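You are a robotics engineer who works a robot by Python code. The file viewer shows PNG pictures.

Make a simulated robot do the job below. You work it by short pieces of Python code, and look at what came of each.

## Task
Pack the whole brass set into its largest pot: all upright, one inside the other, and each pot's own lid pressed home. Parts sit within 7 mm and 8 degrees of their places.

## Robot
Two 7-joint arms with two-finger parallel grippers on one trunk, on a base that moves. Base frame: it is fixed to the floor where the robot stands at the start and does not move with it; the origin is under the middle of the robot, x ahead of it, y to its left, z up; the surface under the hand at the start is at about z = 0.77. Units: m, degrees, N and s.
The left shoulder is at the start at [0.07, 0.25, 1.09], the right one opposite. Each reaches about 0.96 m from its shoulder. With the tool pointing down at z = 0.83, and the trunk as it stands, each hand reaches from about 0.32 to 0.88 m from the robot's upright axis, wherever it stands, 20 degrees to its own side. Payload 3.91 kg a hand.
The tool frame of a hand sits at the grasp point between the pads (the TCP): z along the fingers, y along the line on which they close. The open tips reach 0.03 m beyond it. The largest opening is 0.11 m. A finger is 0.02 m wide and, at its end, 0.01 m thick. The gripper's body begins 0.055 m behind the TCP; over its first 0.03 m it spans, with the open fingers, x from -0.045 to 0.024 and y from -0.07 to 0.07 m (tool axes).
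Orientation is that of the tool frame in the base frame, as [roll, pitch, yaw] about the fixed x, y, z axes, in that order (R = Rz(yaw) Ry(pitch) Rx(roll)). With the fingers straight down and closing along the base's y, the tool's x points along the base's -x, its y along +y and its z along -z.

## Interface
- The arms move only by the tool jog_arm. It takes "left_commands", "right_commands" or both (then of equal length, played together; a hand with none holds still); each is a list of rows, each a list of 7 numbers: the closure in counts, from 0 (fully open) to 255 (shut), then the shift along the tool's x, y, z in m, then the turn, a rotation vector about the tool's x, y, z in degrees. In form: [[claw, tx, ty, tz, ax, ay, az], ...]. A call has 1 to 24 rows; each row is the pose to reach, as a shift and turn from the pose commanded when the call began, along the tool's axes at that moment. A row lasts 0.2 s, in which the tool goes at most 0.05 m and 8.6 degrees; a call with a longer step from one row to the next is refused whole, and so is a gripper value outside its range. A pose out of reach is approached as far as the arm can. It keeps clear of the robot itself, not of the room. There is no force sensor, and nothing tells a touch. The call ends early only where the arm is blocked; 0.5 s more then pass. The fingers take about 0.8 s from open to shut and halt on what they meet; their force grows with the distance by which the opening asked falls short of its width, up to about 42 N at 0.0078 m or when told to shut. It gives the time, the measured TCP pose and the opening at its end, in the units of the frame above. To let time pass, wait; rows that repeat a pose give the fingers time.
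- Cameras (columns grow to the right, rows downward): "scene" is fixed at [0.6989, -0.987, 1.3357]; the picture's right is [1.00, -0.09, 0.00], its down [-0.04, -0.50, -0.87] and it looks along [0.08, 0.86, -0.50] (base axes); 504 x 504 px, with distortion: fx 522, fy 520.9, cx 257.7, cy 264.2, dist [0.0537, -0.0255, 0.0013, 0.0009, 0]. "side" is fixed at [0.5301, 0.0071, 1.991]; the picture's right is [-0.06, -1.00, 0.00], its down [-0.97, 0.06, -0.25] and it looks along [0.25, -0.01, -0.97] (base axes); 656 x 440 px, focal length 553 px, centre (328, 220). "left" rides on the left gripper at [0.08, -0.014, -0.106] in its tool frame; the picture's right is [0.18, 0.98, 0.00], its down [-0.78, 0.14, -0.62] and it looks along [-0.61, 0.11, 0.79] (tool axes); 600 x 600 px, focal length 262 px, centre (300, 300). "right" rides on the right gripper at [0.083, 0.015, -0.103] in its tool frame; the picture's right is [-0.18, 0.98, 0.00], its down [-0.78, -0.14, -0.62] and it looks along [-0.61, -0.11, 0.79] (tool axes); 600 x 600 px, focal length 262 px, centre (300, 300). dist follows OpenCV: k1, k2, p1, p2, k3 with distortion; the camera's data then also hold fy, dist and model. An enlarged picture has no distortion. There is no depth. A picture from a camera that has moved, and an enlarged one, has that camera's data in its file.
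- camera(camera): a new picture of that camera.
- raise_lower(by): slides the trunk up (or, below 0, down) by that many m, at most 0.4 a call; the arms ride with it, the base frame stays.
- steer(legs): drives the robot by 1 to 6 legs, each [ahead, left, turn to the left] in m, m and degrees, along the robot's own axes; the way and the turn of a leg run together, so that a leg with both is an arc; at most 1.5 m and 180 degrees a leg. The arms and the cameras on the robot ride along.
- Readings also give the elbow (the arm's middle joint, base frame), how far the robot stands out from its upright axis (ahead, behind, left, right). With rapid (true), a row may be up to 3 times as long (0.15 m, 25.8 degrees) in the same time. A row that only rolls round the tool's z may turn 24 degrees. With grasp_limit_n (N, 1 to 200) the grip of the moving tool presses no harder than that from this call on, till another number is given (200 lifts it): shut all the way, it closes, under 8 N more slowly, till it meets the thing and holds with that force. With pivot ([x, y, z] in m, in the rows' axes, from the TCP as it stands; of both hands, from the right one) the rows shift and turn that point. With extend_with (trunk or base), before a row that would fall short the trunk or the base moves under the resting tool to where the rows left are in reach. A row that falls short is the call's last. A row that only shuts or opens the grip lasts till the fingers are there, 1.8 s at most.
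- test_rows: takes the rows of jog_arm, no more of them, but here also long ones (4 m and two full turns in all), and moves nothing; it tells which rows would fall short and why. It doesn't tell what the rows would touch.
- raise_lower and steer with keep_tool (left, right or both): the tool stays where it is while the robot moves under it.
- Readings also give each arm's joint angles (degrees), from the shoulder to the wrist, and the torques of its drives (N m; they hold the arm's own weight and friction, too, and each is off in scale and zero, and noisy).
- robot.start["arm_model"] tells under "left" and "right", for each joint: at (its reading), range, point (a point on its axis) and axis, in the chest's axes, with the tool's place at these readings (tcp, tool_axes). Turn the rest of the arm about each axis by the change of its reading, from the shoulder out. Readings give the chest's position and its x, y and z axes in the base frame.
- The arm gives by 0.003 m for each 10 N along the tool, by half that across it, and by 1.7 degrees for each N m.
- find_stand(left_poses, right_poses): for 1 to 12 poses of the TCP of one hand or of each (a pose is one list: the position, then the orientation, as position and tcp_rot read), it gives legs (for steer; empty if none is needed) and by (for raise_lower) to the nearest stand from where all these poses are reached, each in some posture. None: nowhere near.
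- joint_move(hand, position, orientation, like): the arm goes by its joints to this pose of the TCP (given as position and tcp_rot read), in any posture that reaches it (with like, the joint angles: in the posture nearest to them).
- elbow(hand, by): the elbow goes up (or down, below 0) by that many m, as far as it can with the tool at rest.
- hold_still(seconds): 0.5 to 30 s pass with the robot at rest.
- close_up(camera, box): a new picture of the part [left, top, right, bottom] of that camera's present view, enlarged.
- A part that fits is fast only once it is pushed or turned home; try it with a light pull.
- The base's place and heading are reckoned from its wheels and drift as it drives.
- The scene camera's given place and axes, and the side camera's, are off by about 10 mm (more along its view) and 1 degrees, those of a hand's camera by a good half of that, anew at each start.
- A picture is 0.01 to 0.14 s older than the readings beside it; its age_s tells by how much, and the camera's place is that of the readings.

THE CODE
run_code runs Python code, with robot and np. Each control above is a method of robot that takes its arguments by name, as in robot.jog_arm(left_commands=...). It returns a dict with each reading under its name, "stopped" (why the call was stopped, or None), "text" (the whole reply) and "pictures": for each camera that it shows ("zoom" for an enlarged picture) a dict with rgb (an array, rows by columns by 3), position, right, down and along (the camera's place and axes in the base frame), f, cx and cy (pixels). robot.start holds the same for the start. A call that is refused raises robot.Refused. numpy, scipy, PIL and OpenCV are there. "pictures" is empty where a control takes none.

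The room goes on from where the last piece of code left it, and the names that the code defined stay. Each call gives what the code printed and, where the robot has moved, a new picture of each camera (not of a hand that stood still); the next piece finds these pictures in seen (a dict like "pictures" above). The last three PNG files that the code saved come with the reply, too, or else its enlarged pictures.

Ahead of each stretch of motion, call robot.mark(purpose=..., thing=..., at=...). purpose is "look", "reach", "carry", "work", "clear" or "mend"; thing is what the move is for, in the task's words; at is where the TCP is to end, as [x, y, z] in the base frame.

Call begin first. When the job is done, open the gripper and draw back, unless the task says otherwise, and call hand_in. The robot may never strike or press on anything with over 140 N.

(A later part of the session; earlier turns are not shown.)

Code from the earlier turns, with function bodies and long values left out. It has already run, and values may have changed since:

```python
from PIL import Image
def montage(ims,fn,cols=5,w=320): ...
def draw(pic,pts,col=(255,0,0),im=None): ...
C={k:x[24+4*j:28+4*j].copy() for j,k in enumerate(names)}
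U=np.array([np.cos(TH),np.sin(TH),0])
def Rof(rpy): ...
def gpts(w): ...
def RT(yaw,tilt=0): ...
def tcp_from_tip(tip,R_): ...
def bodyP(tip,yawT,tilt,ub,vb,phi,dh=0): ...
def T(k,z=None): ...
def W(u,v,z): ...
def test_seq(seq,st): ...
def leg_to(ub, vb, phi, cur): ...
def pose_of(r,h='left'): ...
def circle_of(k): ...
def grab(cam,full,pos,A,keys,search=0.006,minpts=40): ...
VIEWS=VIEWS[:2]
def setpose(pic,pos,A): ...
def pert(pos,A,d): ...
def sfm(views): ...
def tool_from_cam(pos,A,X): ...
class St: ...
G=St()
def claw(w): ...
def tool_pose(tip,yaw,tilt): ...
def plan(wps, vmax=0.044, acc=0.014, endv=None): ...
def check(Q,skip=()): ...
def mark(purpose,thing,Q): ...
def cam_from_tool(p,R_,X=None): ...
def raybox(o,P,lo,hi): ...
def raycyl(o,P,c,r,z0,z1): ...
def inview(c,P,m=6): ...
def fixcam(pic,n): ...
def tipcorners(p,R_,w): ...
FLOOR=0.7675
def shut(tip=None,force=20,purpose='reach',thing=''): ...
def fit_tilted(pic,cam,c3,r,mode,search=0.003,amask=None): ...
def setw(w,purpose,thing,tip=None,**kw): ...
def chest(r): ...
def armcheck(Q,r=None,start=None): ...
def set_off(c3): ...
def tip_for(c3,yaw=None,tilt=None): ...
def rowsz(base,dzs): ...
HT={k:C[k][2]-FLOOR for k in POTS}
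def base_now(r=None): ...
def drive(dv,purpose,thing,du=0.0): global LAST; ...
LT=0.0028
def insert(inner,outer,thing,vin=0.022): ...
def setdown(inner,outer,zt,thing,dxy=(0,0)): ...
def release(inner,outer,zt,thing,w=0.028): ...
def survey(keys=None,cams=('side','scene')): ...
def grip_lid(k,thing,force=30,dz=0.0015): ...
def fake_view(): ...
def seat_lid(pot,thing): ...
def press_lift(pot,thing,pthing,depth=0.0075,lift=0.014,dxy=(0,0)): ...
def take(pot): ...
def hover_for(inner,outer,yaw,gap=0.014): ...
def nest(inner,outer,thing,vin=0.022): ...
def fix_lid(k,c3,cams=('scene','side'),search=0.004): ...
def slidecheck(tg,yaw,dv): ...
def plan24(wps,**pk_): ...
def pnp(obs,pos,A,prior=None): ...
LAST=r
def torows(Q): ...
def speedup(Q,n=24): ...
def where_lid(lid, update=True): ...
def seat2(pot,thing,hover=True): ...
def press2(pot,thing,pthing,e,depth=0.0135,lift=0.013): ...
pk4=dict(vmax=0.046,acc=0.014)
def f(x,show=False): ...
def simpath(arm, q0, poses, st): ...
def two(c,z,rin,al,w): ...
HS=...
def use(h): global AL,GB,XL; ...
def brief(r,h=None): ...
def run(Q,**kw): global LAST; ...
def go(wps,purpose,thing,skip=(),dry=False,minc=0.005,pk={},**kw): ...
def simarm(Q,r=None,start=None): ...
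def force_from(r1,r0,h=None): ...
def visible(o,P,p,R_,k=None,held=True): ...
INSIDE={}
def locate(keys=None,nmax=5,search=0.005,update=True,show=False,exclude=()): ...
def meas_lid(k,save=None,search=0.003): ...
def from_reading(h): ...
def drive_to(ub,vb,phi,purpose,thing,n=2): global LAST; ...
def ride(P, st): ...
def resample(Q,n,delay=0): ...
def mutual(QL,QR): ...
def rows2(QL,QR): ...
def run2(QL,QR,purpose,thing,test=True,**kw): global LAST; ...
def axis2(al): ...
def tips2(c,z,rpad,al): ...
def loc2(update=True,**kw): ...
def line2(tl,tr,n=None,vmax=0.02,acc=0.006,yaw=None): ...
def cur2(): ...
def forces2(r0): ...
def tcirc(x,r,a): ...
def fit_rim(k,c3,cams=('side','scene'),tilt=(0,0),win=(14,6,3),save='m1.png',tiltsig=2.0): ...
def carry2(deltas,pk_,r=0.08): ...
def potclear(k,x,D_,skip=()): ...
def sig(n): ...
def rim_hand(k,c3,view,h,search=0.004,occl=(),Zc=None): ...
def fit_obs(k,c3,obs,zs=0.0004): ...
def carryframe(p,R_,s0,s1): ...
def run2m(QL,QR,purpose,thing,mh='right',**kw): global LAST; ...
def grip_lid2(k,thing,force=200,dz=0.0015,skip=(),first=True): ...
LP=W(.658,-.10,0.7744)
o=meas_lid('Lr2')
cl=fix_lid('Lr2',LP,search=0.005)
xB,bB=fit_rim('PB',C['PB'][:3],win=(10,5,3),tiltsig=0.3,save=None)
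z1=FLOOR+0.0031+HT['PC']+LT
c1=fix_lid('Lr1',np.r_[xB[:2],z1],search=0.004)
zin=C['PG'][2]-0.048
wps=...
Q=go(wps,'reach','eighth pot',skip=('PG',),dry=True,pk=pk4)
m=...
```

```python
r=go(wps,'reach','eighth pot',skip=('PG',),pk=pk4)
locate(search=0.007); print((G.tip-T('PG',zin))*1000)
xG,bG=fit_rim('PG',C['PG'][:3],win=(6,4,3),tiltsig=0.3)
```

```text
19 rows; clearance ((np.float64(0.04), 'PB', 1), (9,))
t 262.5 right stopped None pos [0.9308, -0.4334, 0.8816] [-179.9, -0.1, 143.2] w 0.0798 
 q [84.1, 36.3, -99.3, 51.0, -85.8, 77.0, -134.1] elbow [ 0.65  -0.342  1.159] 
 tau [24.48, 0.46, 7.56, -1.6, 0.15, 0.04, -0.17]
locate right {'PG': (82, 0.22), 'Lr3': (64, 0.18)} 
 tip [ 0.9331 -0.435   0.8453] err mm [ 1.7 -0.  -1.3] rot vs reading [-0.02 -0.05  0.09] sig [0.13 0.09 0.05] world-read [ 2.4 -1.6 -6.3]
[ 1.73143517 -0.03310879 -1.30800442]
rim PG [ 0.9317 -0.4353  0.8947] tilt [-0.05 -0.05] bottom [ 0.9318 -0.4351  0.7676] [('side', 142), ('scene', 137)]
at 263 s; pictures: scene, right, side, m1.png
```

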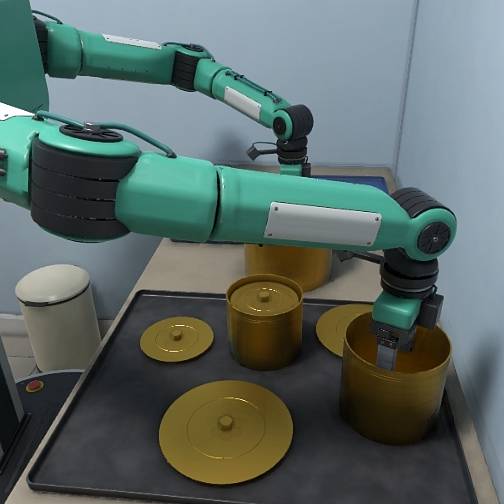

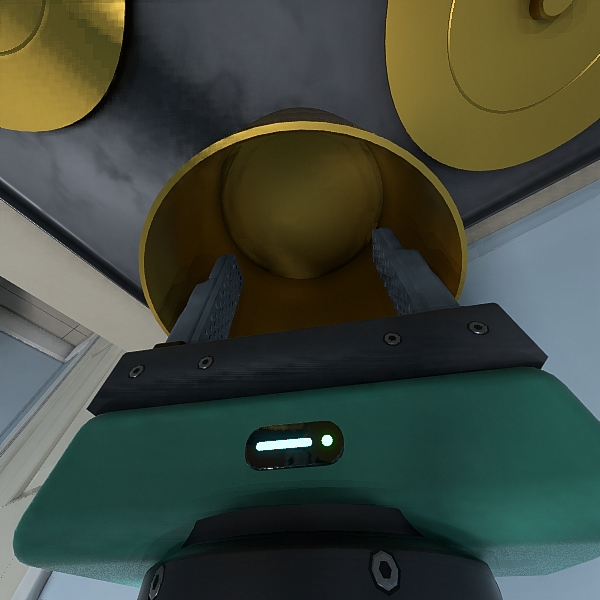

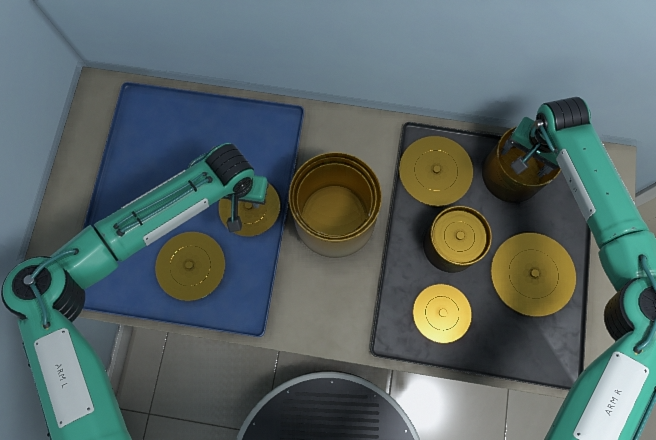

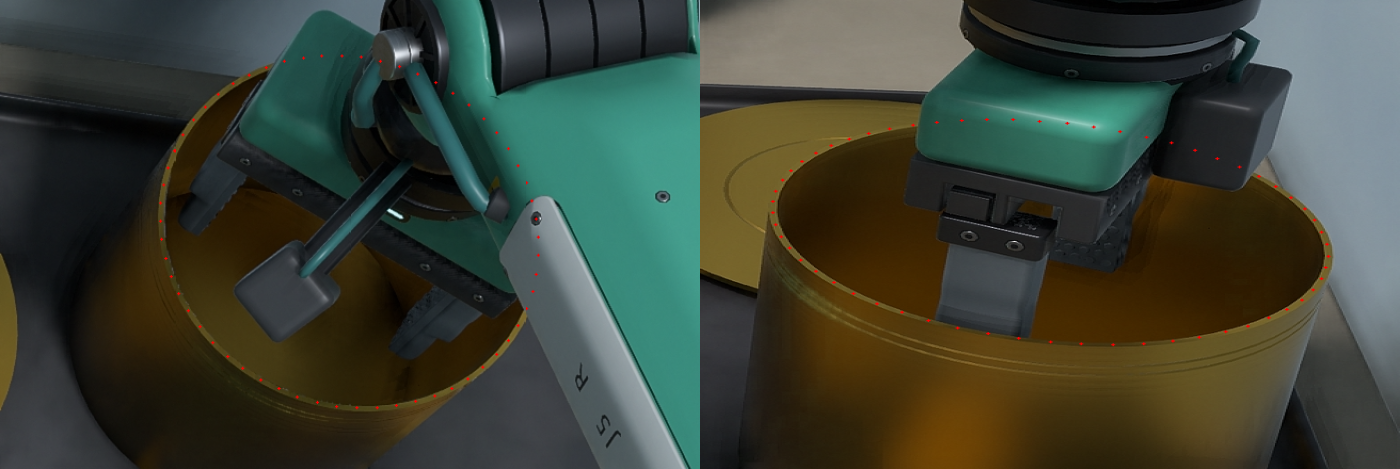

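```python
print(claw(0.11),claw(0.094))
t=T('PG',zin); R0=LAST
Q=np.array([np.r_[t,G.yaw,0,0.092],np.r_[t,G.yaw,0,0.11]]); mark('reach','eighth pot',Q); r=run(Q)
print(force_from(LAST,R0)); R0=LAST
locate(exclude=('PG',))
xG,bG=fit_rim('PG',C['PG'][:3],win=(6,4,3),tiltsig=0.5); print((xG[:3]-G.tip)*1000)
```

```text
0.0 37.0909090909091
t 267.8 right stopped None pos [0.928, -0.4326, 0.8827] [179.9, -0.1, 143.2] w 0.1047 
 q [84.3, 36.7, -99.2, 51.9, -85.7, 76.9, -133.7] elbow [ 0.651 -0.344  1.159] 
 tau [24.61, 0.31, 7.09, -2.13, 0.1, 0.25, -0.09]
[-0.6 -0.6  0. ]
locate right {'Lr3': (64, 0.18)} 
 tip [ 0.931  -0.4339  0.8476] err mm [-0.4  1.1  1. ] rot vs reading [ 0.   -0.01  0.  ] sig [0.26 0.48 0.46] world-read [ 3.1 -1.4 -5.1]
rim PG [ 0.9321 -0.4344  0.8948] tilt [0.03 0.11] bottom [ 0.932  -0.4347  0.7677] [('side', 119), ('scene', 134)]
[ 1.00313454 -0.53812021 47.21405374]
at 268 s; pictures: scene, right, side, m1.png
```

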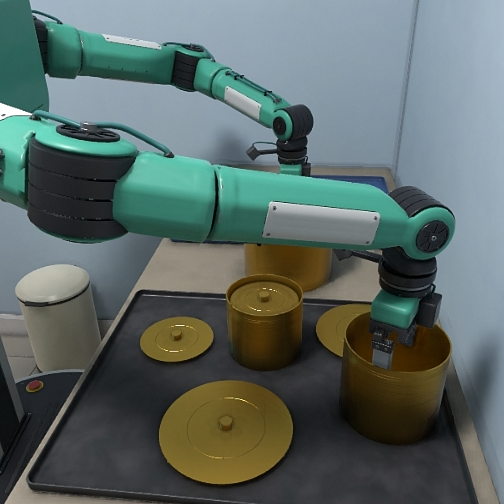

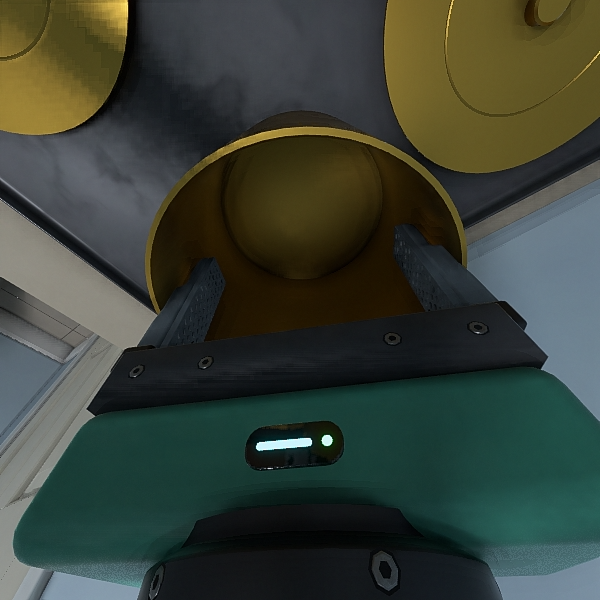

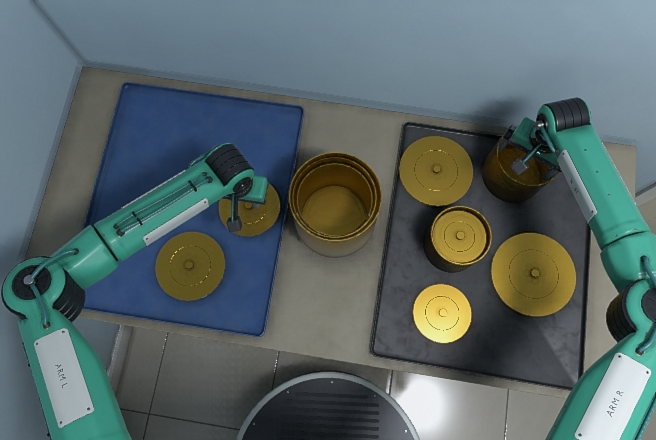

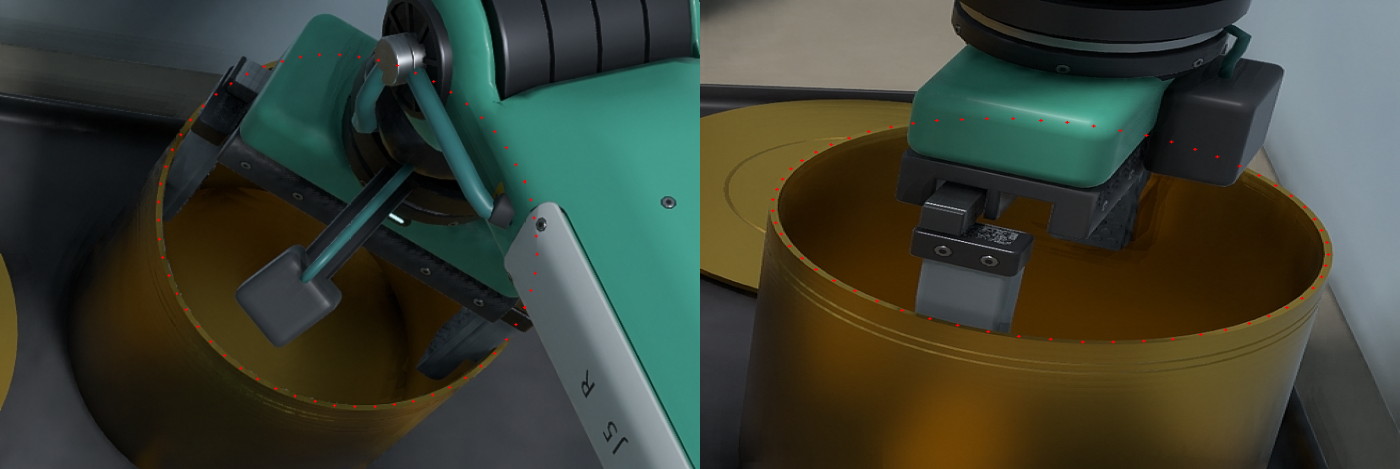

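```python
G.tip=np.array([0.9316,-0.4344,0.8470]); base=G.tip.copy()
Q=rowsz(base,[0.003,0.009,0.016]); mark('carry','eighth pot',Q); r=run(Q)
print(force_from(LAST,R0))
locate(exclude=('PG',),update=False)
xG2,bG=fit_rim('PG',xG[:3]+[0,0,.016],win=(10,4,3),tiltsig=1.0); print((xG2[:3]-xG[:3])*1000,(np.array(LAST['right_position'])-R0['right_position'])*1000)
```

```text
t 268.8 right stopped None pos [0.9277, -0.4325, 0.8989] [-179.8, -0.2, 143.2] w 0.1047 
 q [85.6, 37.2, -99.1, 53.0, -85.8, 78.4, -133.1] elbow [ 0.65  -0.342  1.168] 
 tau [25.54, 0.76, 8.85, -3.54, 0.23, 0.15, -0.27]
[ 0.7 -0.1  3.1]
locate right {'Lr3': (69, 0.15), 'Lbig': (41, 0.29)} 
 tip [ 0.931  -0.434   0.8624] err mm [-0.6  0.4 -0.6] rot vs reading [ 0.03 -0.1   0.18] sig [0.17 0.29 0.22] world-read [ 3.4 -1.5 -6.5]
rim PG [ 0.9315 -0.4341  0.91  ] tilt [0.24 0.35] bottom [ 0.9309 -0.4349  0.7829] [('side', 107), ('scene', 138)]
[-0.57962782  0.2956094  15.2019479 ] [-0.3  0.1 16.2]
at 269 s; pictures: scene, right, side, m1.png
```

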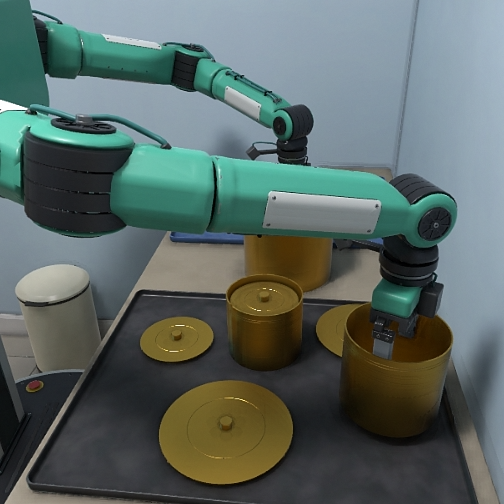

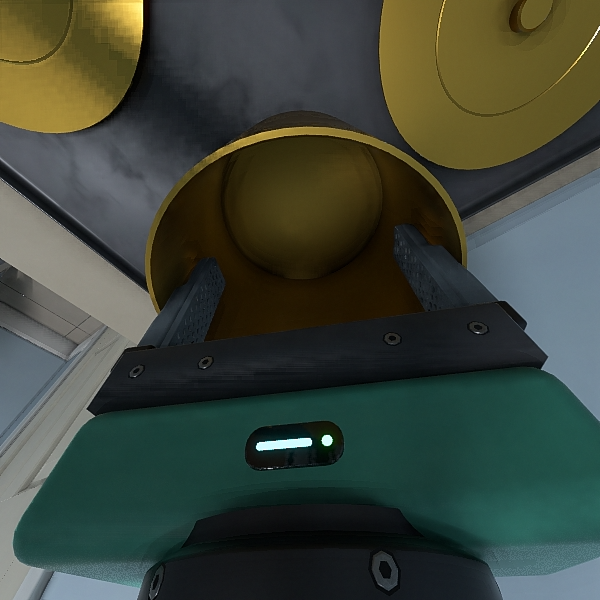

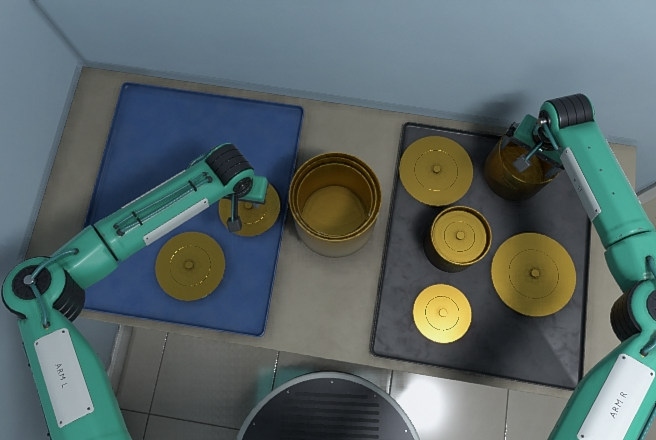

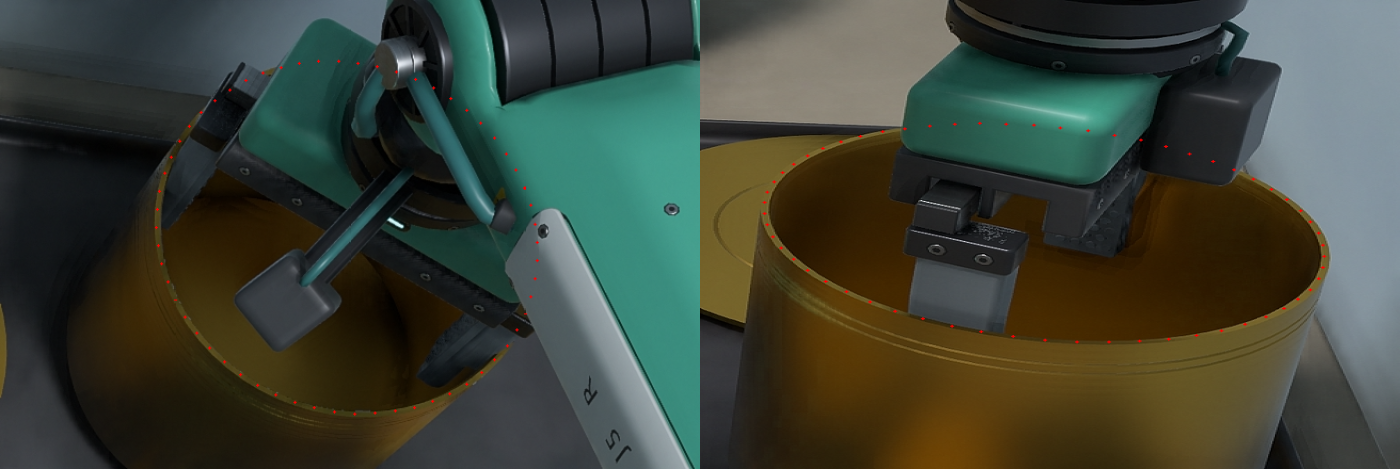

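```python
G.tip=G.tip+G.err; set_off(xG2[:3]); print(G.lid*1000)
G.pots.remove('PG'); G.static.remove('PG'); PG0=C['PG'].copy(); G.held=(C['PG'][3]+0.002,HT['PG']+G.lid[2]+0.001)
TG=np.array([0.8513,-0.0171]); ztop=C['P11'][2]+0.018+HT['PG']
wps=[dict(tip=tip_for(np.r_[xG2[:2],ztop-0.01])-0.01*U,r=0.12),dict(tip=tip_for(np.r_[TG,ztop]+0.09*np.r_[(xG2[:2]-TG)/np.linalg.norm(xG2[:2]-TG),0])+[0,0,0.004],r=0.03),dict(tip=tip_for(np.r_[TG,ztop],165),yaw=165)]
pkh=dict(vmax=0.036,acc=0.008)
Q=go(wps,'carry','eighth pot',dry=True,pk=pkh); armcheck(Q)
QL=np.tile(np.r_[HS['left']['tip'],HS['left']['yaw'],0,HS['left']['w']],(len(Q),1)); print('mutual',mutual(QL,Q)); use('right')
```

```text
[ -0.35775228   0.07335532 -47.59725048]
23 rows; clearance ((np.float64(0.0633), 'back', 0), (np.float64(0.017), 'P11', 23))
arm clearance (0.071, 'back', 0, 3) end q [101.  13. -94.  78. -80.  91. -93.] elbow [ 0.699 -0.181  1.255] limit margins [69. 36. 48. 51. 78. 23. 39.]
mutual 0.0649365926026426
at 269 s; pictures: none, as the robot has not moved
```

```python
r=go(wps,'carry','eighth pot',pk=pkh)
locate(update=True); p,R_=G.meas; ch=G.tip+R_@G.lid
oh=rim_hand('PG',ch,VIEWS[-1],'right',0.003); xh=fit_obs('PG',ch,[oh],zs=0.001); print('in hand shift',(xh-ch)*1000)
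x,b=fit_rim('PG',ch,win=(10,5,3),tiltsig=1.0)
print('rim-target',(x[:2]-TG)*1000,'bottom-target',(b[:2]-TG)*1000,'bottom above rim',(b[2]-C['P11'][2])*1000)
```

```text
23 rows; clearance ((np.float64(0.0633), 'back', 0), (np.float64(0.017), 'P11', 23))
t 273.8 right stopped None pos [0.8471, -0.0143, 1.0785] [-179.6, -0.3, 153.1] w 0.1047 
 q [100.5, 12.6, -94.0, 77.8, -79.7, 90.7, -93.8] elbow [ 0.692 -0.181  1.266] 
 tau [26.15, 0.35, 10.4, -3.8, 0.22, 0.15, -0.04]
locate right {'P11': (56, 0.29), 'Le': (81, 0.51), 'Lr2': (155, 0.27), 'Lbig': (70, 0.19)} 
 tip [ 0.8513 -0.0155  1.042 ] err mm [ 0.4  1.5 -0.5] rot vs reading [ 0.02 -0.07  0.31] sig [0.07 0.07 0.06] world-read [ 4.4 -1.1 -6.5]
PG [ 0.8518 -0.0155  1.09  ] sig mm [0.02 0.02 0.08] [(76, 76, 0.61)]
in hand shift [-0.15711317 -0.07736361  0.44212226]
rim PG [ 0.8518 -0.0156  1.0901] tilt [0.33 0.67] bottom [ 0.8511 -0.0171  0.963 ] [('side', 108), ('scene', 102)]
rim-target [0.50882352 1.47275434] bottom-target [-0.22479928 -0.00486465] bottom above rim 18.017067760921602
at 274 s; pictures: scene, right, side, m1.png
```

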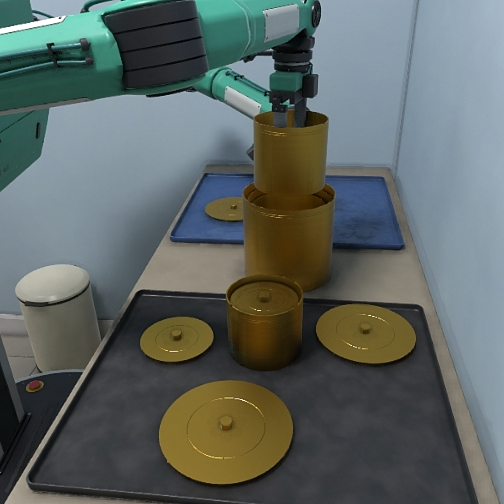

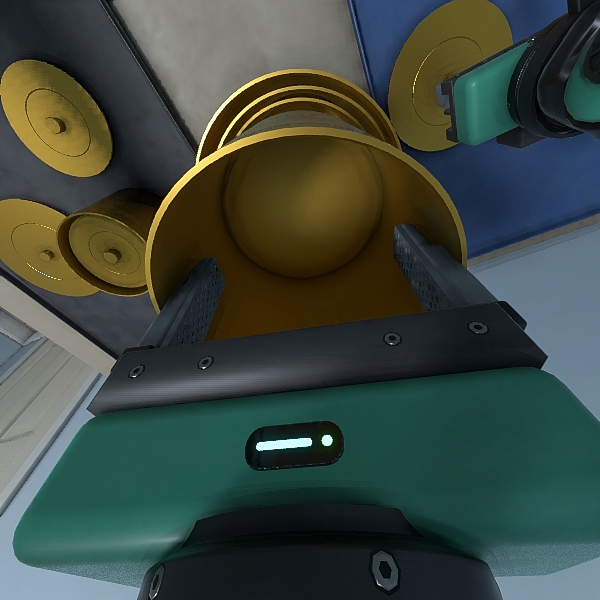

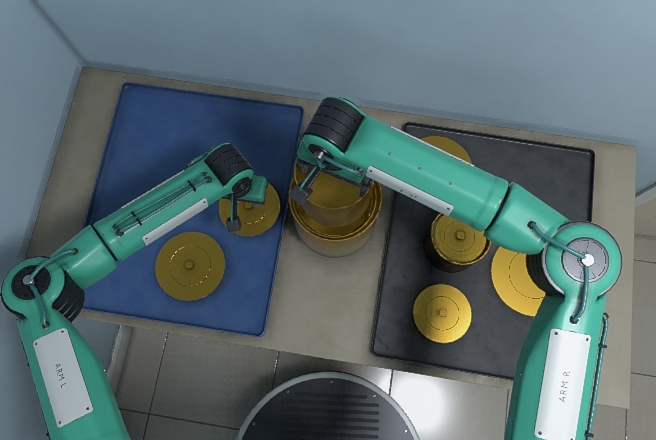

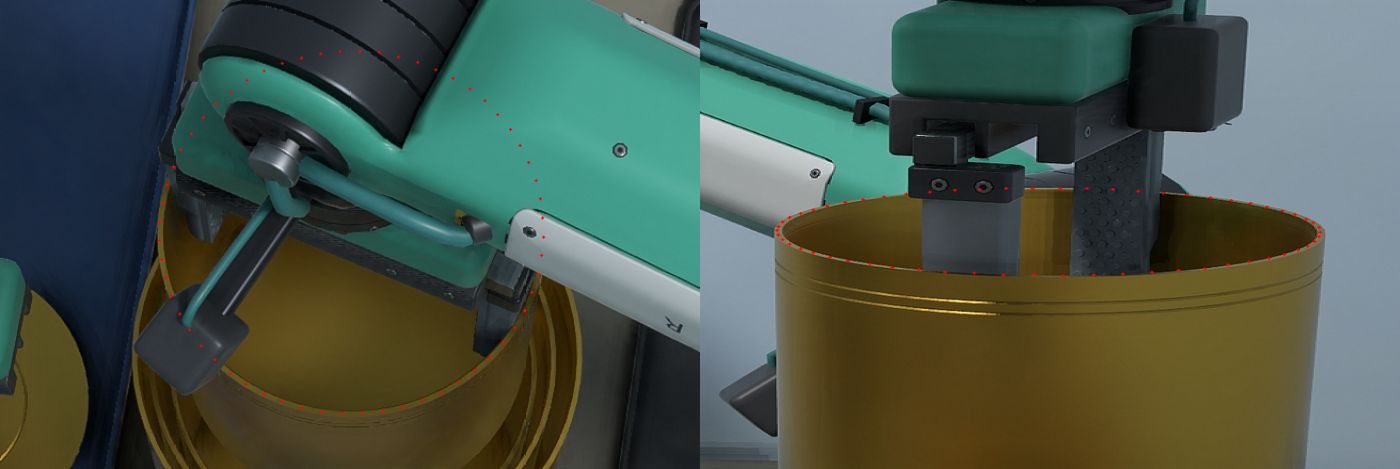

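```python
def rimclear(Q,keys=('P11','PA','PF'),w=None):
    m=(9,)
    for q in Q:
        p,R_=tool_pose(q[:3],q[3],q[4]); P=gpts((q[5] if w is None else w)-0.008)@R_.T+p
        for k in keys:
            d=np.hypot(np.abs(np.linalg.norm(P[:,:2]-C[k][:2],axis=1)-C[k][3])-0.00125,np.maximum(P[:,2]-C[k][2],0)).min()
            if d<m[0]: m=(round(float(d),4),k)
    return m
zG=C['PF'][2]-HT['PF']+0.0031+HT['PG']; print(zG)
dd=np.r_[TG-0.5*(x[:2]+b[:2]),zG+0.007-x[2]]
wps=[dict(tip=G.tip+np.r_[dd[:2],-0.012],r=0.004),dict(tip=G.tip+dd)]
Q=go(wps,'carry','eighth pot',skip=('P11',),dry=True,pk=dict(vmax=0.024,acc=0.008))
qe=Q[-1].copy(); qe[2]-=0.012; rc=rimclear([qe],w=0.1047); print(rc); assert rc[0]>0.003
R1=LAST; r=go(wps,'carry','eighth pot',skip=('P11',),pk=dict(vmax=0.024,acc=0.008))
locate(update=True,search=0.004); p,R_=G.meas; ch=G.tip+R_@G.lid
oh=rim_hand('PG',ch,VIEWS[-1],'right',0.002,occl=('P11','PA','PF')); xh=fit_obs('PG',ch,[oh],zs=0.0005); print('rim-target',(xh-np.r_[TG,zG])*1000)
Image.fromarray(draw(oh[0],oh[2])).save('m1.png')
```

```text
0.8997999427408807
11 rows; clearance ((np.float64(0.1323), 'PB', 11), (np.float64(0.1372), 'PB', 5))
(0.0051, 'PF')
11 rows; clearance ((np.float64(0.1323), 'PB', 11), (np.float64(0.1372), 'PB', 5))
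t 276.4 right stopped None pos [0.8455, -0.016, 0.8966] [-179.7, -0.1, 153.2] w 0.1047 
 q [86.7, 11.9, -101.2, 77.2, -90.7, 77.9, -93.0] elbow [ 0.695 -0.176  1.167] 
 tau [24.88, -1.64, 10.44, -1.64, 0.23, -0.03, -0.19]
nothing seen
PG [ 0.8516 -0.0162  0.9065] sig mm [0.02 0.02 0.08] [(76, 76, 0.5)]
rim-target [0.2570456  0.86049872 6.74955798]
at 276 s; pictures: scene, right, side, m1.png
```

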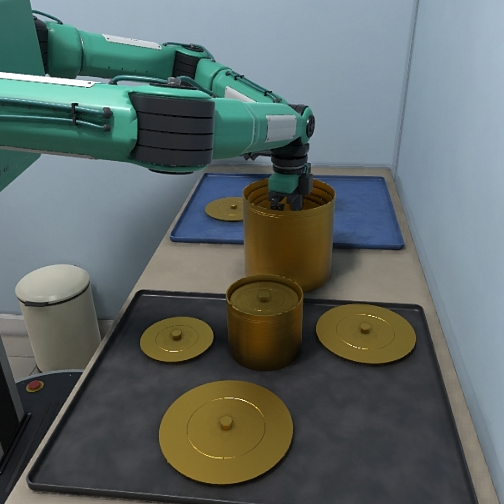

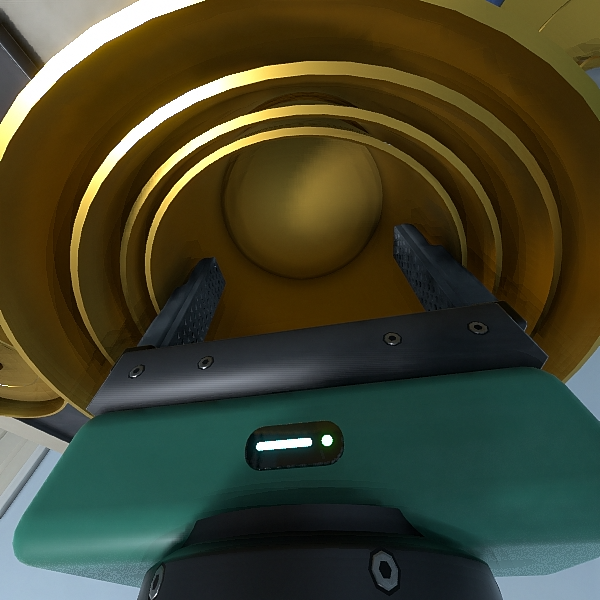

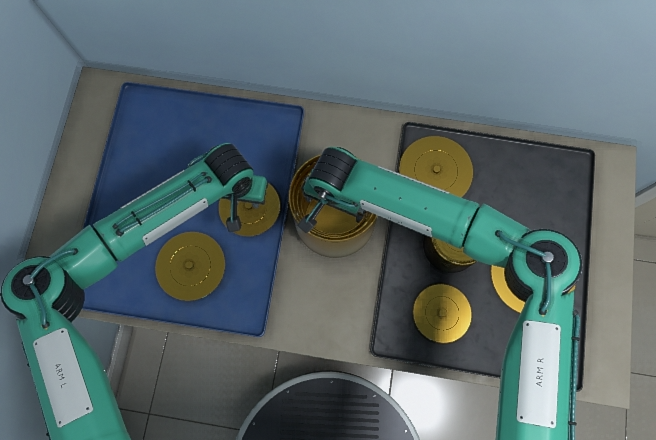

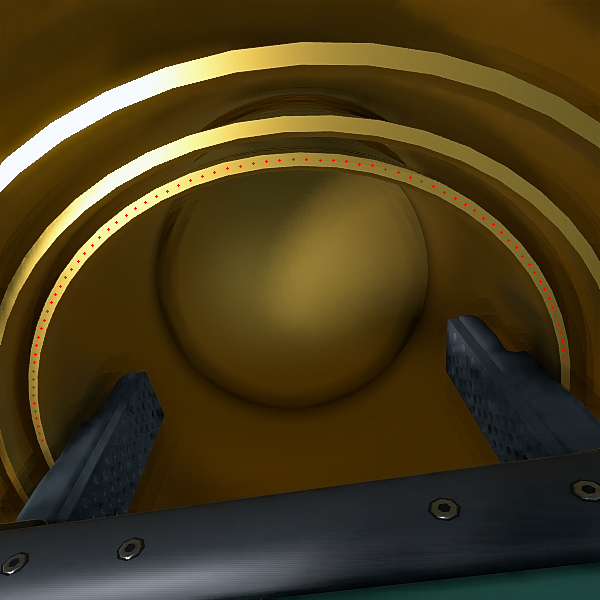

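```python
_visible0=globals().get('_visible0',visible)
def visible(o,P,p,R_,k=None,held=True):
    v=_visible0(o,P,p,R_,k,held)
    for q in INSIDE.get(k,()):
        t=(C[q][2]-o[2])/(P[:,2]-o[2]); X=o+(P-o)*t[:,None]; v&=np.linalg.norm(X[:,:2]-C[q][:2],axis=1)<C[q][3]-0.003
    return v
INSIDE.update(PA=['P11'],PF=['P11','PA'],PG=['P11','PA','PF'])
for k in ('PA','PF'):
    if k not in G.static: G.static.append(k)
hd=G.held; G.held=None
locate(update=True,search=0.003,show=True); p,R_=G.meas; ch=G.tip+R_@G.lid; G.held=hd
oh=rim_hand('PG',ch,VIEWS[-1],'right',0.002,occl=('P11','PA','PF')); xh=fit_obs('PG',ch,[oh],zs=0.0005); print('rim-target',(xh-np.r_[TG,zG])*1000)
```

```text
locate right {'PA': (57, 0.37), 'PF': (72, 0.58)} 
 tip [ 0.849  -0.0163  0.8591] err mm [-2.1 -0.1  0.3] rot vs reading [ 0.1   0.22 -0.01] sig [0.22 0.16 0.04] world-read [ 3.7 -0.3 -7.5]
PG [ 0.8496 -0.0164  0.9071] sig mm [0.02 0.03 0.08] [(76, 76, 0.48)]
rim-target [-1.70288583  0.67301056  7.25870319]
at 276 s; pictures: m1.png
```

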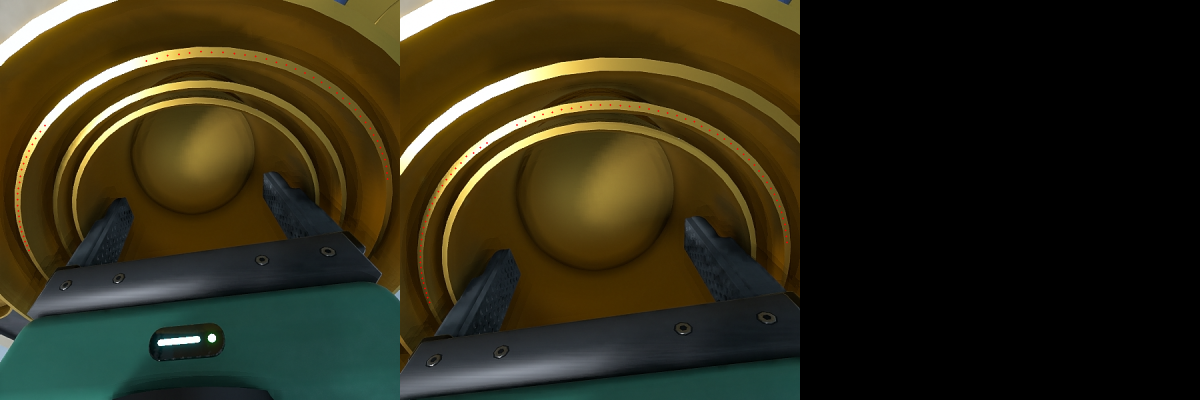

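```python
R1=LAST; base=G.tip+[0.0021,0.0001,0]; off0=G.lid.copy()
Q=rowsz(base,[-0.003,-0.0075,-0.0128]); mark('carry','eighth pot',Q); r=run(Q)
print('force change',force_from(LAST,R1))
G.held=None; tc=G.tip.copy(); G.tip=G.tip+[0,0,.004]
locate(update=True,search=0.003); p,R_=G.meas; ch=G.tip+R_@G.lid
oh=rim_hand('PG',ch,VIEWS[-1],'right',0.002,occl=('P11','PA','PF')); xh=fit_obs('PG',ch,[oh],zs=0.002); print('rim-target',(xh-np.r_[TG,zG])*1000,'slip',(xh-ch)*1000,'deflection',(G.tip-tc)*1000)
Image.fromarray(draw(oh[0],oh[2])).save('m1.png')
```

```text
t 277.3 right stopped None pos [0.847, -0.0162, 0.8895] [179.8, -0.1, 153.1] w 0.1047 
 q [85.9, 11.7, -101.3, 76.3, -91.2, 76.9, -93.6] elbow [ 0.694 -0.175  1.161] 
 tau [19.26, -1.99, 6.41, -2.01, 0.03, -0.29, -0.12]
force change [  1.3   1.  -11.5]
locate right {'PA': (53, 0.36), 'PF': (66, 0.45)} 
 tip [ 0.851  -0.0164  0.8521] err mm [-0.1 -0.1  1.9] rot vs reading [ 0.12  0.08 -0.  ] sig [0.2  0.15 0.04] world-read [ 4.  -0.3 -7.4]
PG [ 0.8514 -0.0167  0.8998] sig mm [0.01 0.01 0.05] [(76, 76, 0.24)]
rim-target [0.05866337 0.3928475  0.04916361] slip [-0.05400563  0.02457797  0.11013291] deflection [-0.1161985  -0.12322251  5.88902781]
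at 277 s; pictures: scene, right, side, m1.png
```

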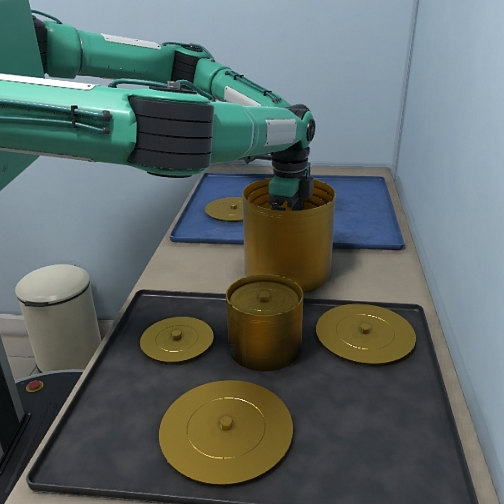

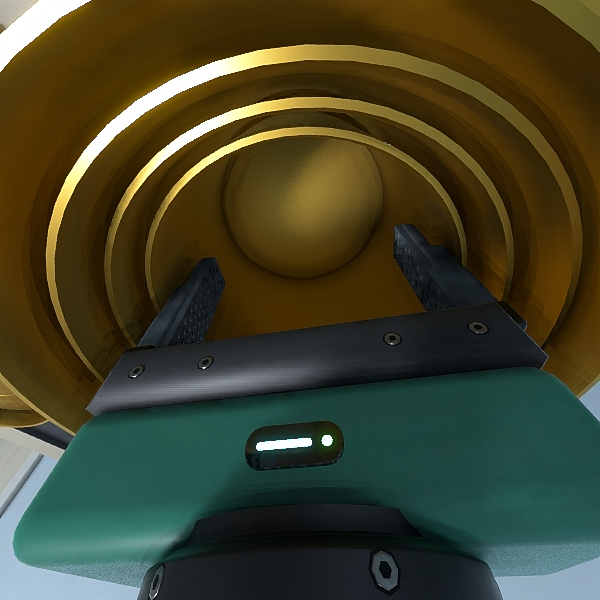

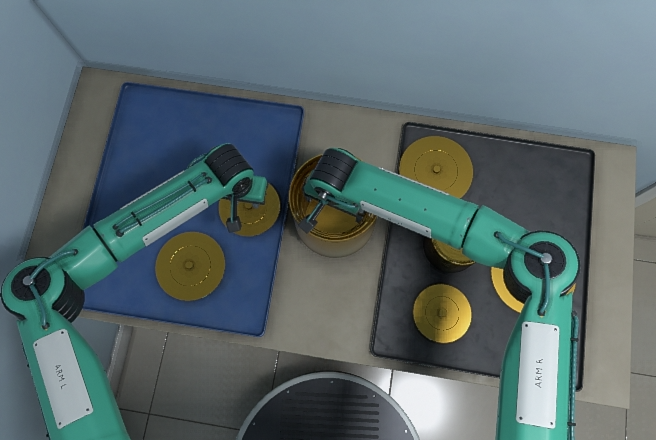

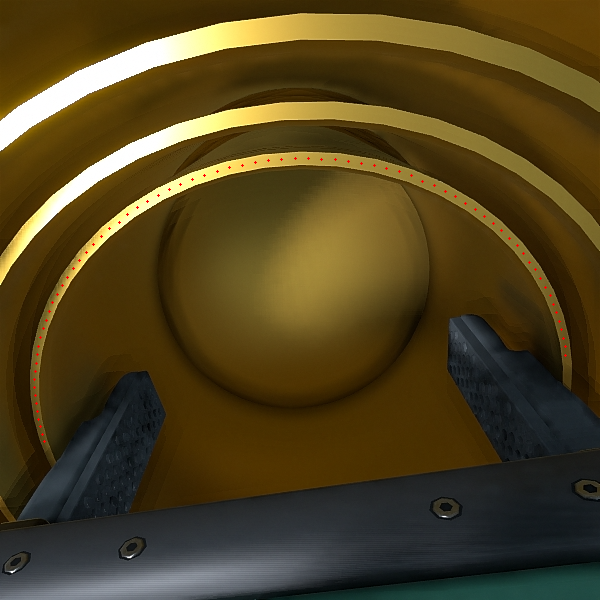

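```python
C['PG'][:3]=xh; G.static.append('PG'); ta=G.tip.copy(); G.tip=tc.copy()
Q=np.array([np.r_[tc+[0,0,0.005],G.yaw,0,0.11],np.r_[tc+[0,0,0.005],G.yaw,0,0.08]]); mark('clear','eighth pot',Q); r=run(Q)
locate(update=True,search=0.003,exclude=('PG',))
oh=rim_hand('PG',C['PG'][:3],VIEWS[-1],'right',0.002,occl=('P11','PA','PF')); xh=fit_obs('PG',C['PG'][:3],[oh],zs=0.0005); C['PG'][:2]=xh[:2]
wps=[dict(tip=G.tip*[1,1,0]+[0,0,0.975],r=0.016),dict(tip=T('PB',0.972),r=0.06),dict(tip=T('PB',C['PB'][2]+0.012))]
Q=go(wps,'reach','seventh pot',skip=('P11',),dry=True,pk=pk4); armcheck(Q)
Qd=np.concatenate([np.linspace(a,b,4) for a,b in zip(Q[:-1],Q[1:])]); print(rimclear(Qd,('P11','PA','PF','PG','PB')))
```

```text
t 278.8 right stopped None pos [0.8464, -0.0165, 0.8888] [180.0, -0.1, 153.3] w 0.0804 
 q [86.1, 11.9, -101.4, 76.7, -91.2, 77.3, -93.4] elbow [ 0.691 -0.175  1.164] 
 tau [24.11, -1.02, 9.21, -1.27, 0.2, 0.07, -0.19]
locate right {'PA': (58, 0.32), 'PF': (67, 0.25)} 
 tip [ 0.8509 -0.0176  0.8526] err mm [-0.3 -1.4  1.4] rot vs reading [-0.03  0.12 -0.03] sig [0.27 0.14 0.03] world-read [ 4.6 -1.1 -6.2]
PG [ 0.8514 -0.0167  0.8998] sig mm [0.01 0.01 0.04] [(84, 84, 0.19)]
16 rows; clearance ((np.float64(0.012), 'PB', 16), (9,))
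arm clearance (0.086, 'P11', 0, 3) end q [  90.   49. -102.  102.  -93.   79. -105.] elbow [ 0.612 -0.408  1.182] limit margins [73. 35. 45. 41. 71. 29. 67.]
(0.009, 'PG')
at 279 s; pictures: scene, right, side, 909_zoom.png, 910_zoom.png, 911_zoom.png
```

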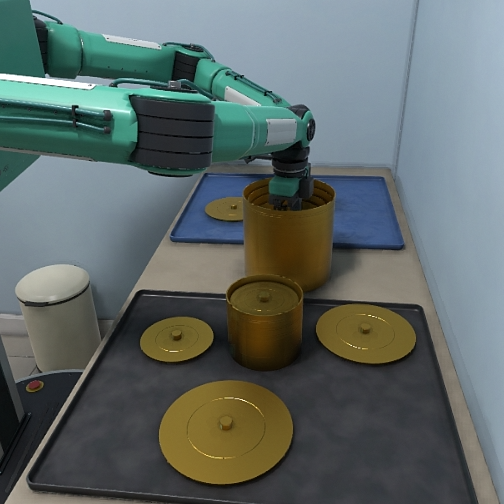

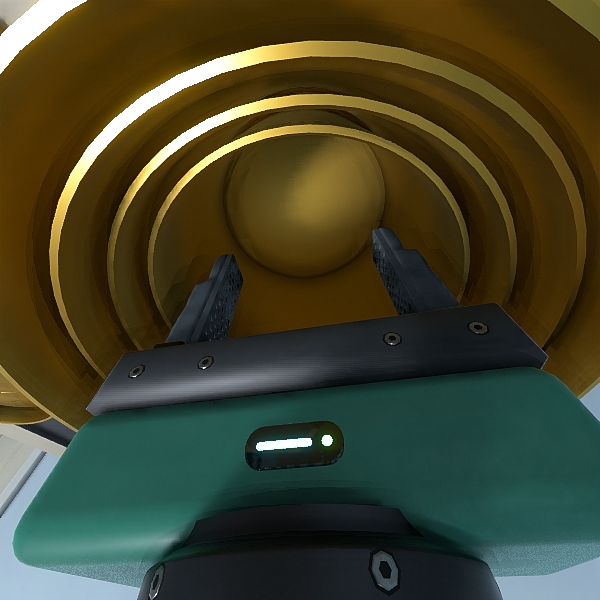

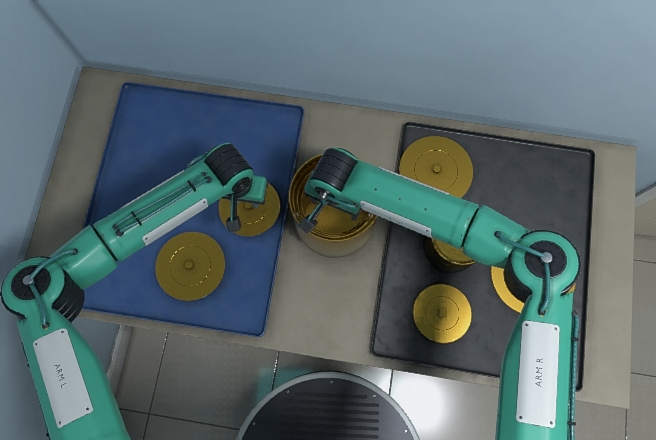

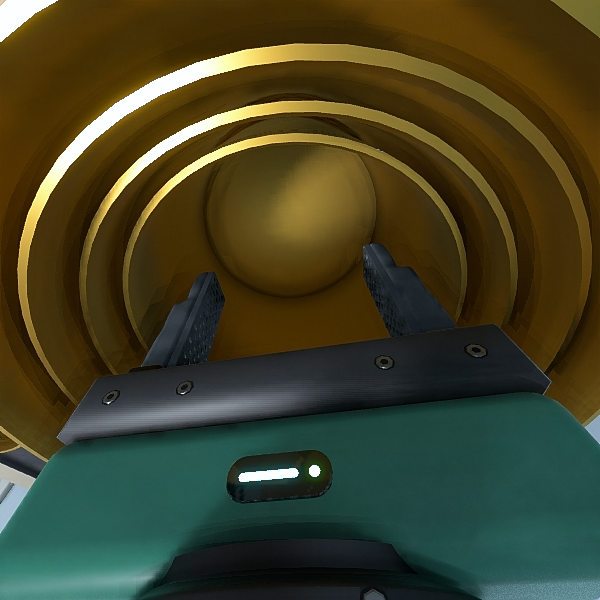

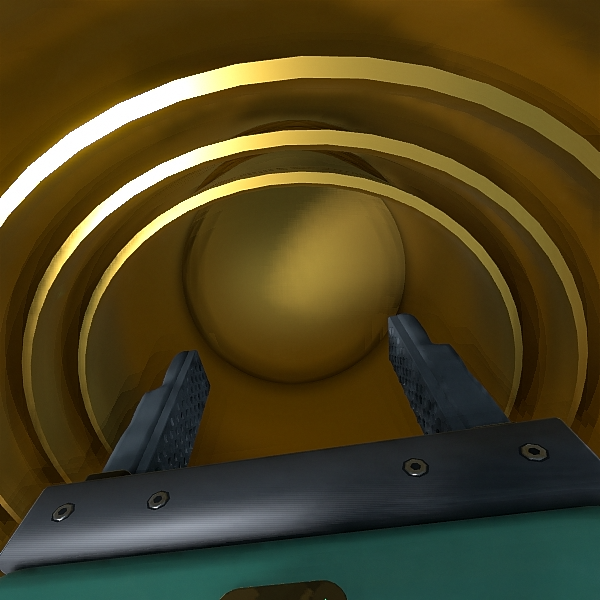

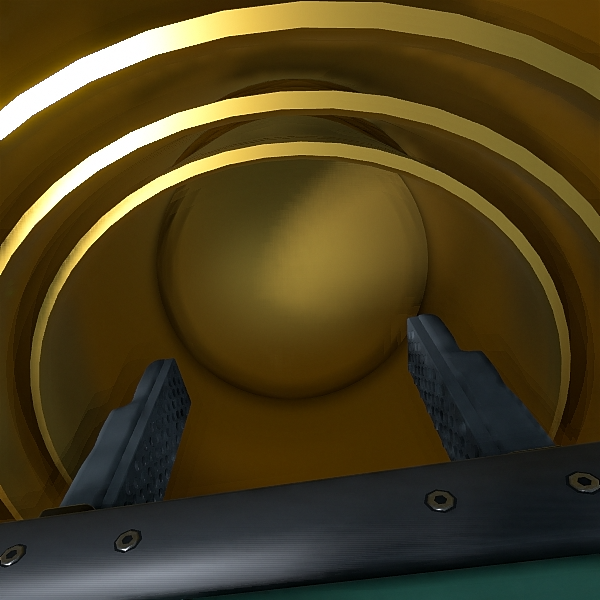

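```python
r=go(wps,'reach','seventh pot',skip=('P11',),pk=pk4)
locate(search=0.006); print((G.tip-T('PB',C['PB'][2]+0.012))*1000)
set_off(C['Lr1'][:3]); o=meas_lid('Lr1','m1.png')
oh=rim_hand('PB',C['PB'][:3],VIEWS[-1],'right',0.002); xh=fit_obs('PB',C['PB'][:3],[oh],zs=0.0005)
```

```text
16 rows; clearance ((np.float64(0.012), 'PB', 16), (9,))
t 283.1 right stopped None pos [0.7709, -0.2737, 0.9255] [180.0, -0.1, 153.3] w 0.0804 
 q [90.1, 48.1, -101.8, 101.6, -92.5, 78.5, -105.0] elbow [ 0.61  -0.41   1.193] 
 tau [18.78, -0.48, 10.05, -0.76, 0.1, 0.2, -0.17]
locate right {'PB': (95, 0.29), 'Lbig': (123, 0.17), 'Lr2': (68, 0.26)} 
 tip [ 0.774  -0.2732  0.8889] err mm [3.  1.3 0.2] rot vs reading [-0.02 -0.    0.11] sig [0.05 0.08 0.06] world-read [ 3.2  0.5 -6.6]
[2.99145877 1.25102371 0.22863968]
lid Lr1 [ 0.7709 -0.2732  0.8643] tilt [-0.06  0.01] 138 of 138 in tool mm [ 2.74 -1.38 24.61]
PB [ 0.771  -0.2744  0.8767] sig mm [0.01 0.02 0.04] [(107, 107, 0.3)]
at 283 s; pictures: scene, right, side, m1.png
```

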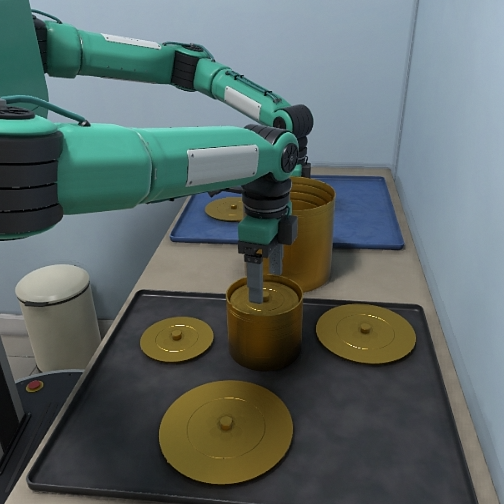

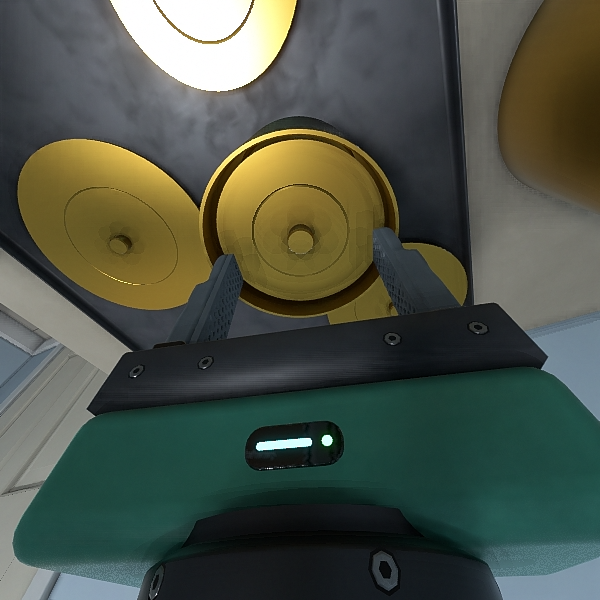

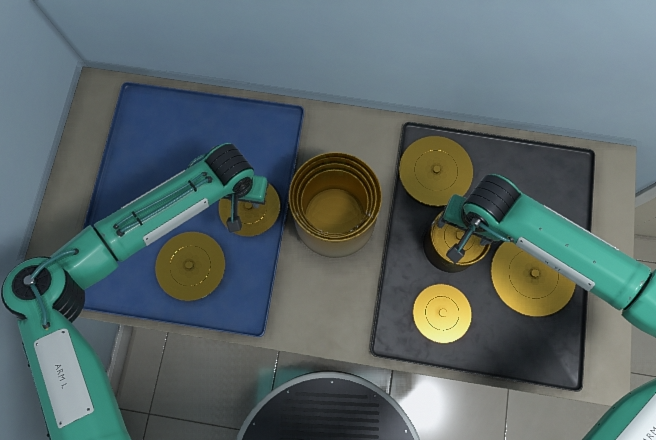

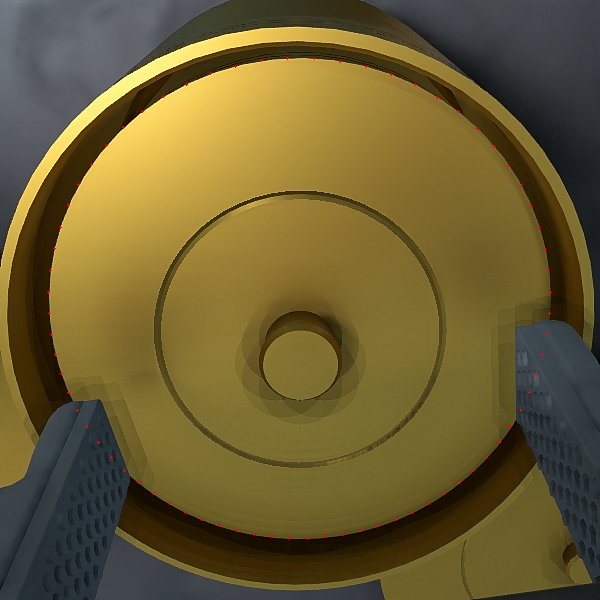

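```python
C['Lr1'][:3]=o[0]; k='Lr1'
r=go([dict(tip=T(k,C[k][2]+0.015),w=0.05,r=0.003,v=0.012),dict(tip=T(k,C[k][2]+0.0015),w=0.034,v=0.010)],'mend','sixth lid',skip=('PB',))
locate(); e=G.tip-T(k,C[k][2]+0.0015); print('grip err',e*1000); assert np.abs(e).max()<0.003
r=shut(T(k,C[k][2]+0.0015) if np.linalg.norm(e)>0.001 else None,200,purpose='mend',thing='sixth lid'); R0=LAST
base=G.tip.copy()
Q=rowsz(base,[0.003,0.0075]); mark('mend','sixth lid',Q); r=run(Q); print('force',force_from(LAST,R0))
G.lid=np.array([0,0,.0015]); locate(update=False); o=meas_lid(k,'m1.png'); print((o[0]-C[k][:3])*1000)
```

```text
3 rows; clearance ((np.float64(0.104), 'P11', 3), (9,))
t 284.1 right stopped None pos [0.7663, -0.2739, 0.9013] [-179.8, -0.2, 153.2] w 0.0338 
 q [88.0, 48.1, -102.5, 101.3, -94.2, 76.7, -104.9] elbow [ 0.611 -0.409  1.184] 
 tau [19.12, -0.72, 9.98, -0.82, 0.12, 0.08, -0.14]
locate right {'PB': (106, 0.31), 'Lbig': (123, 0.19), 'Lr2': (65, 0.32)} 
 tip [ 0.7704 -0.2748  0.8653] err mm [-0.5 -1.6 -0.5] rot vs reading [ 0.13 -0.01  0.21] sig [0.05 0.06 0.05] world-read [ 4.2 -0.9 -6. ]
grip err [-0.51976185 -1.60975754 -0.4994358 ]
t 284.8 right stopped None pos [0.7678, -0.2729, 0.9045] [-179.8, -0.2, 153.2] w 0.0157 
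 q [88.1, 47.9, -102.4, 101.3, -94.1, 76.8, -104.8] elbow [ 0.61  -0.408  1.184] 
 tau [18.43, -1.32, 9.93, -0.05, 0.28, 0.08, -0.13]
t 285.7 right stopped None pos [0.7677, -0.2729, 0.9083] [-179.7, -0.3, 153.2] w 0.0157 
 q [88.5, 48.0, -102.1, 101.6, -93.7, 77.3, -104.7] elbow [ 0.612 -0.408  1.184] 
 tau [23.24, -0.57, 12.09, -0.51, 0.29, 0.15, -0.13]
force [ 0.2 -1.   7.2]
locate right {'PB': (118, 0.26), 'Lbig': (146, 0.16), 'Lr2': (67, 0.29)} 
 tip [ 0.7708 -0.273   0.8715] err mm [-0.2  0.2 -1.8] rot vs reading [ 0.21 -0.06  0.23] sig [0.05 0.06 0.05] world-read [ 3.2 -0.1 -6.8]
lid Lr1 [ 0.7711 -0.2732  0.8694] tilt [-0.04  0.  ] 120 of 120 in tool mm [-0.42  0.01  2.08]
[2.14106708e-01 3.98086182e-03 5.07379353e+00]
at 286 s; pictures: scene, right, side, m1.png
```

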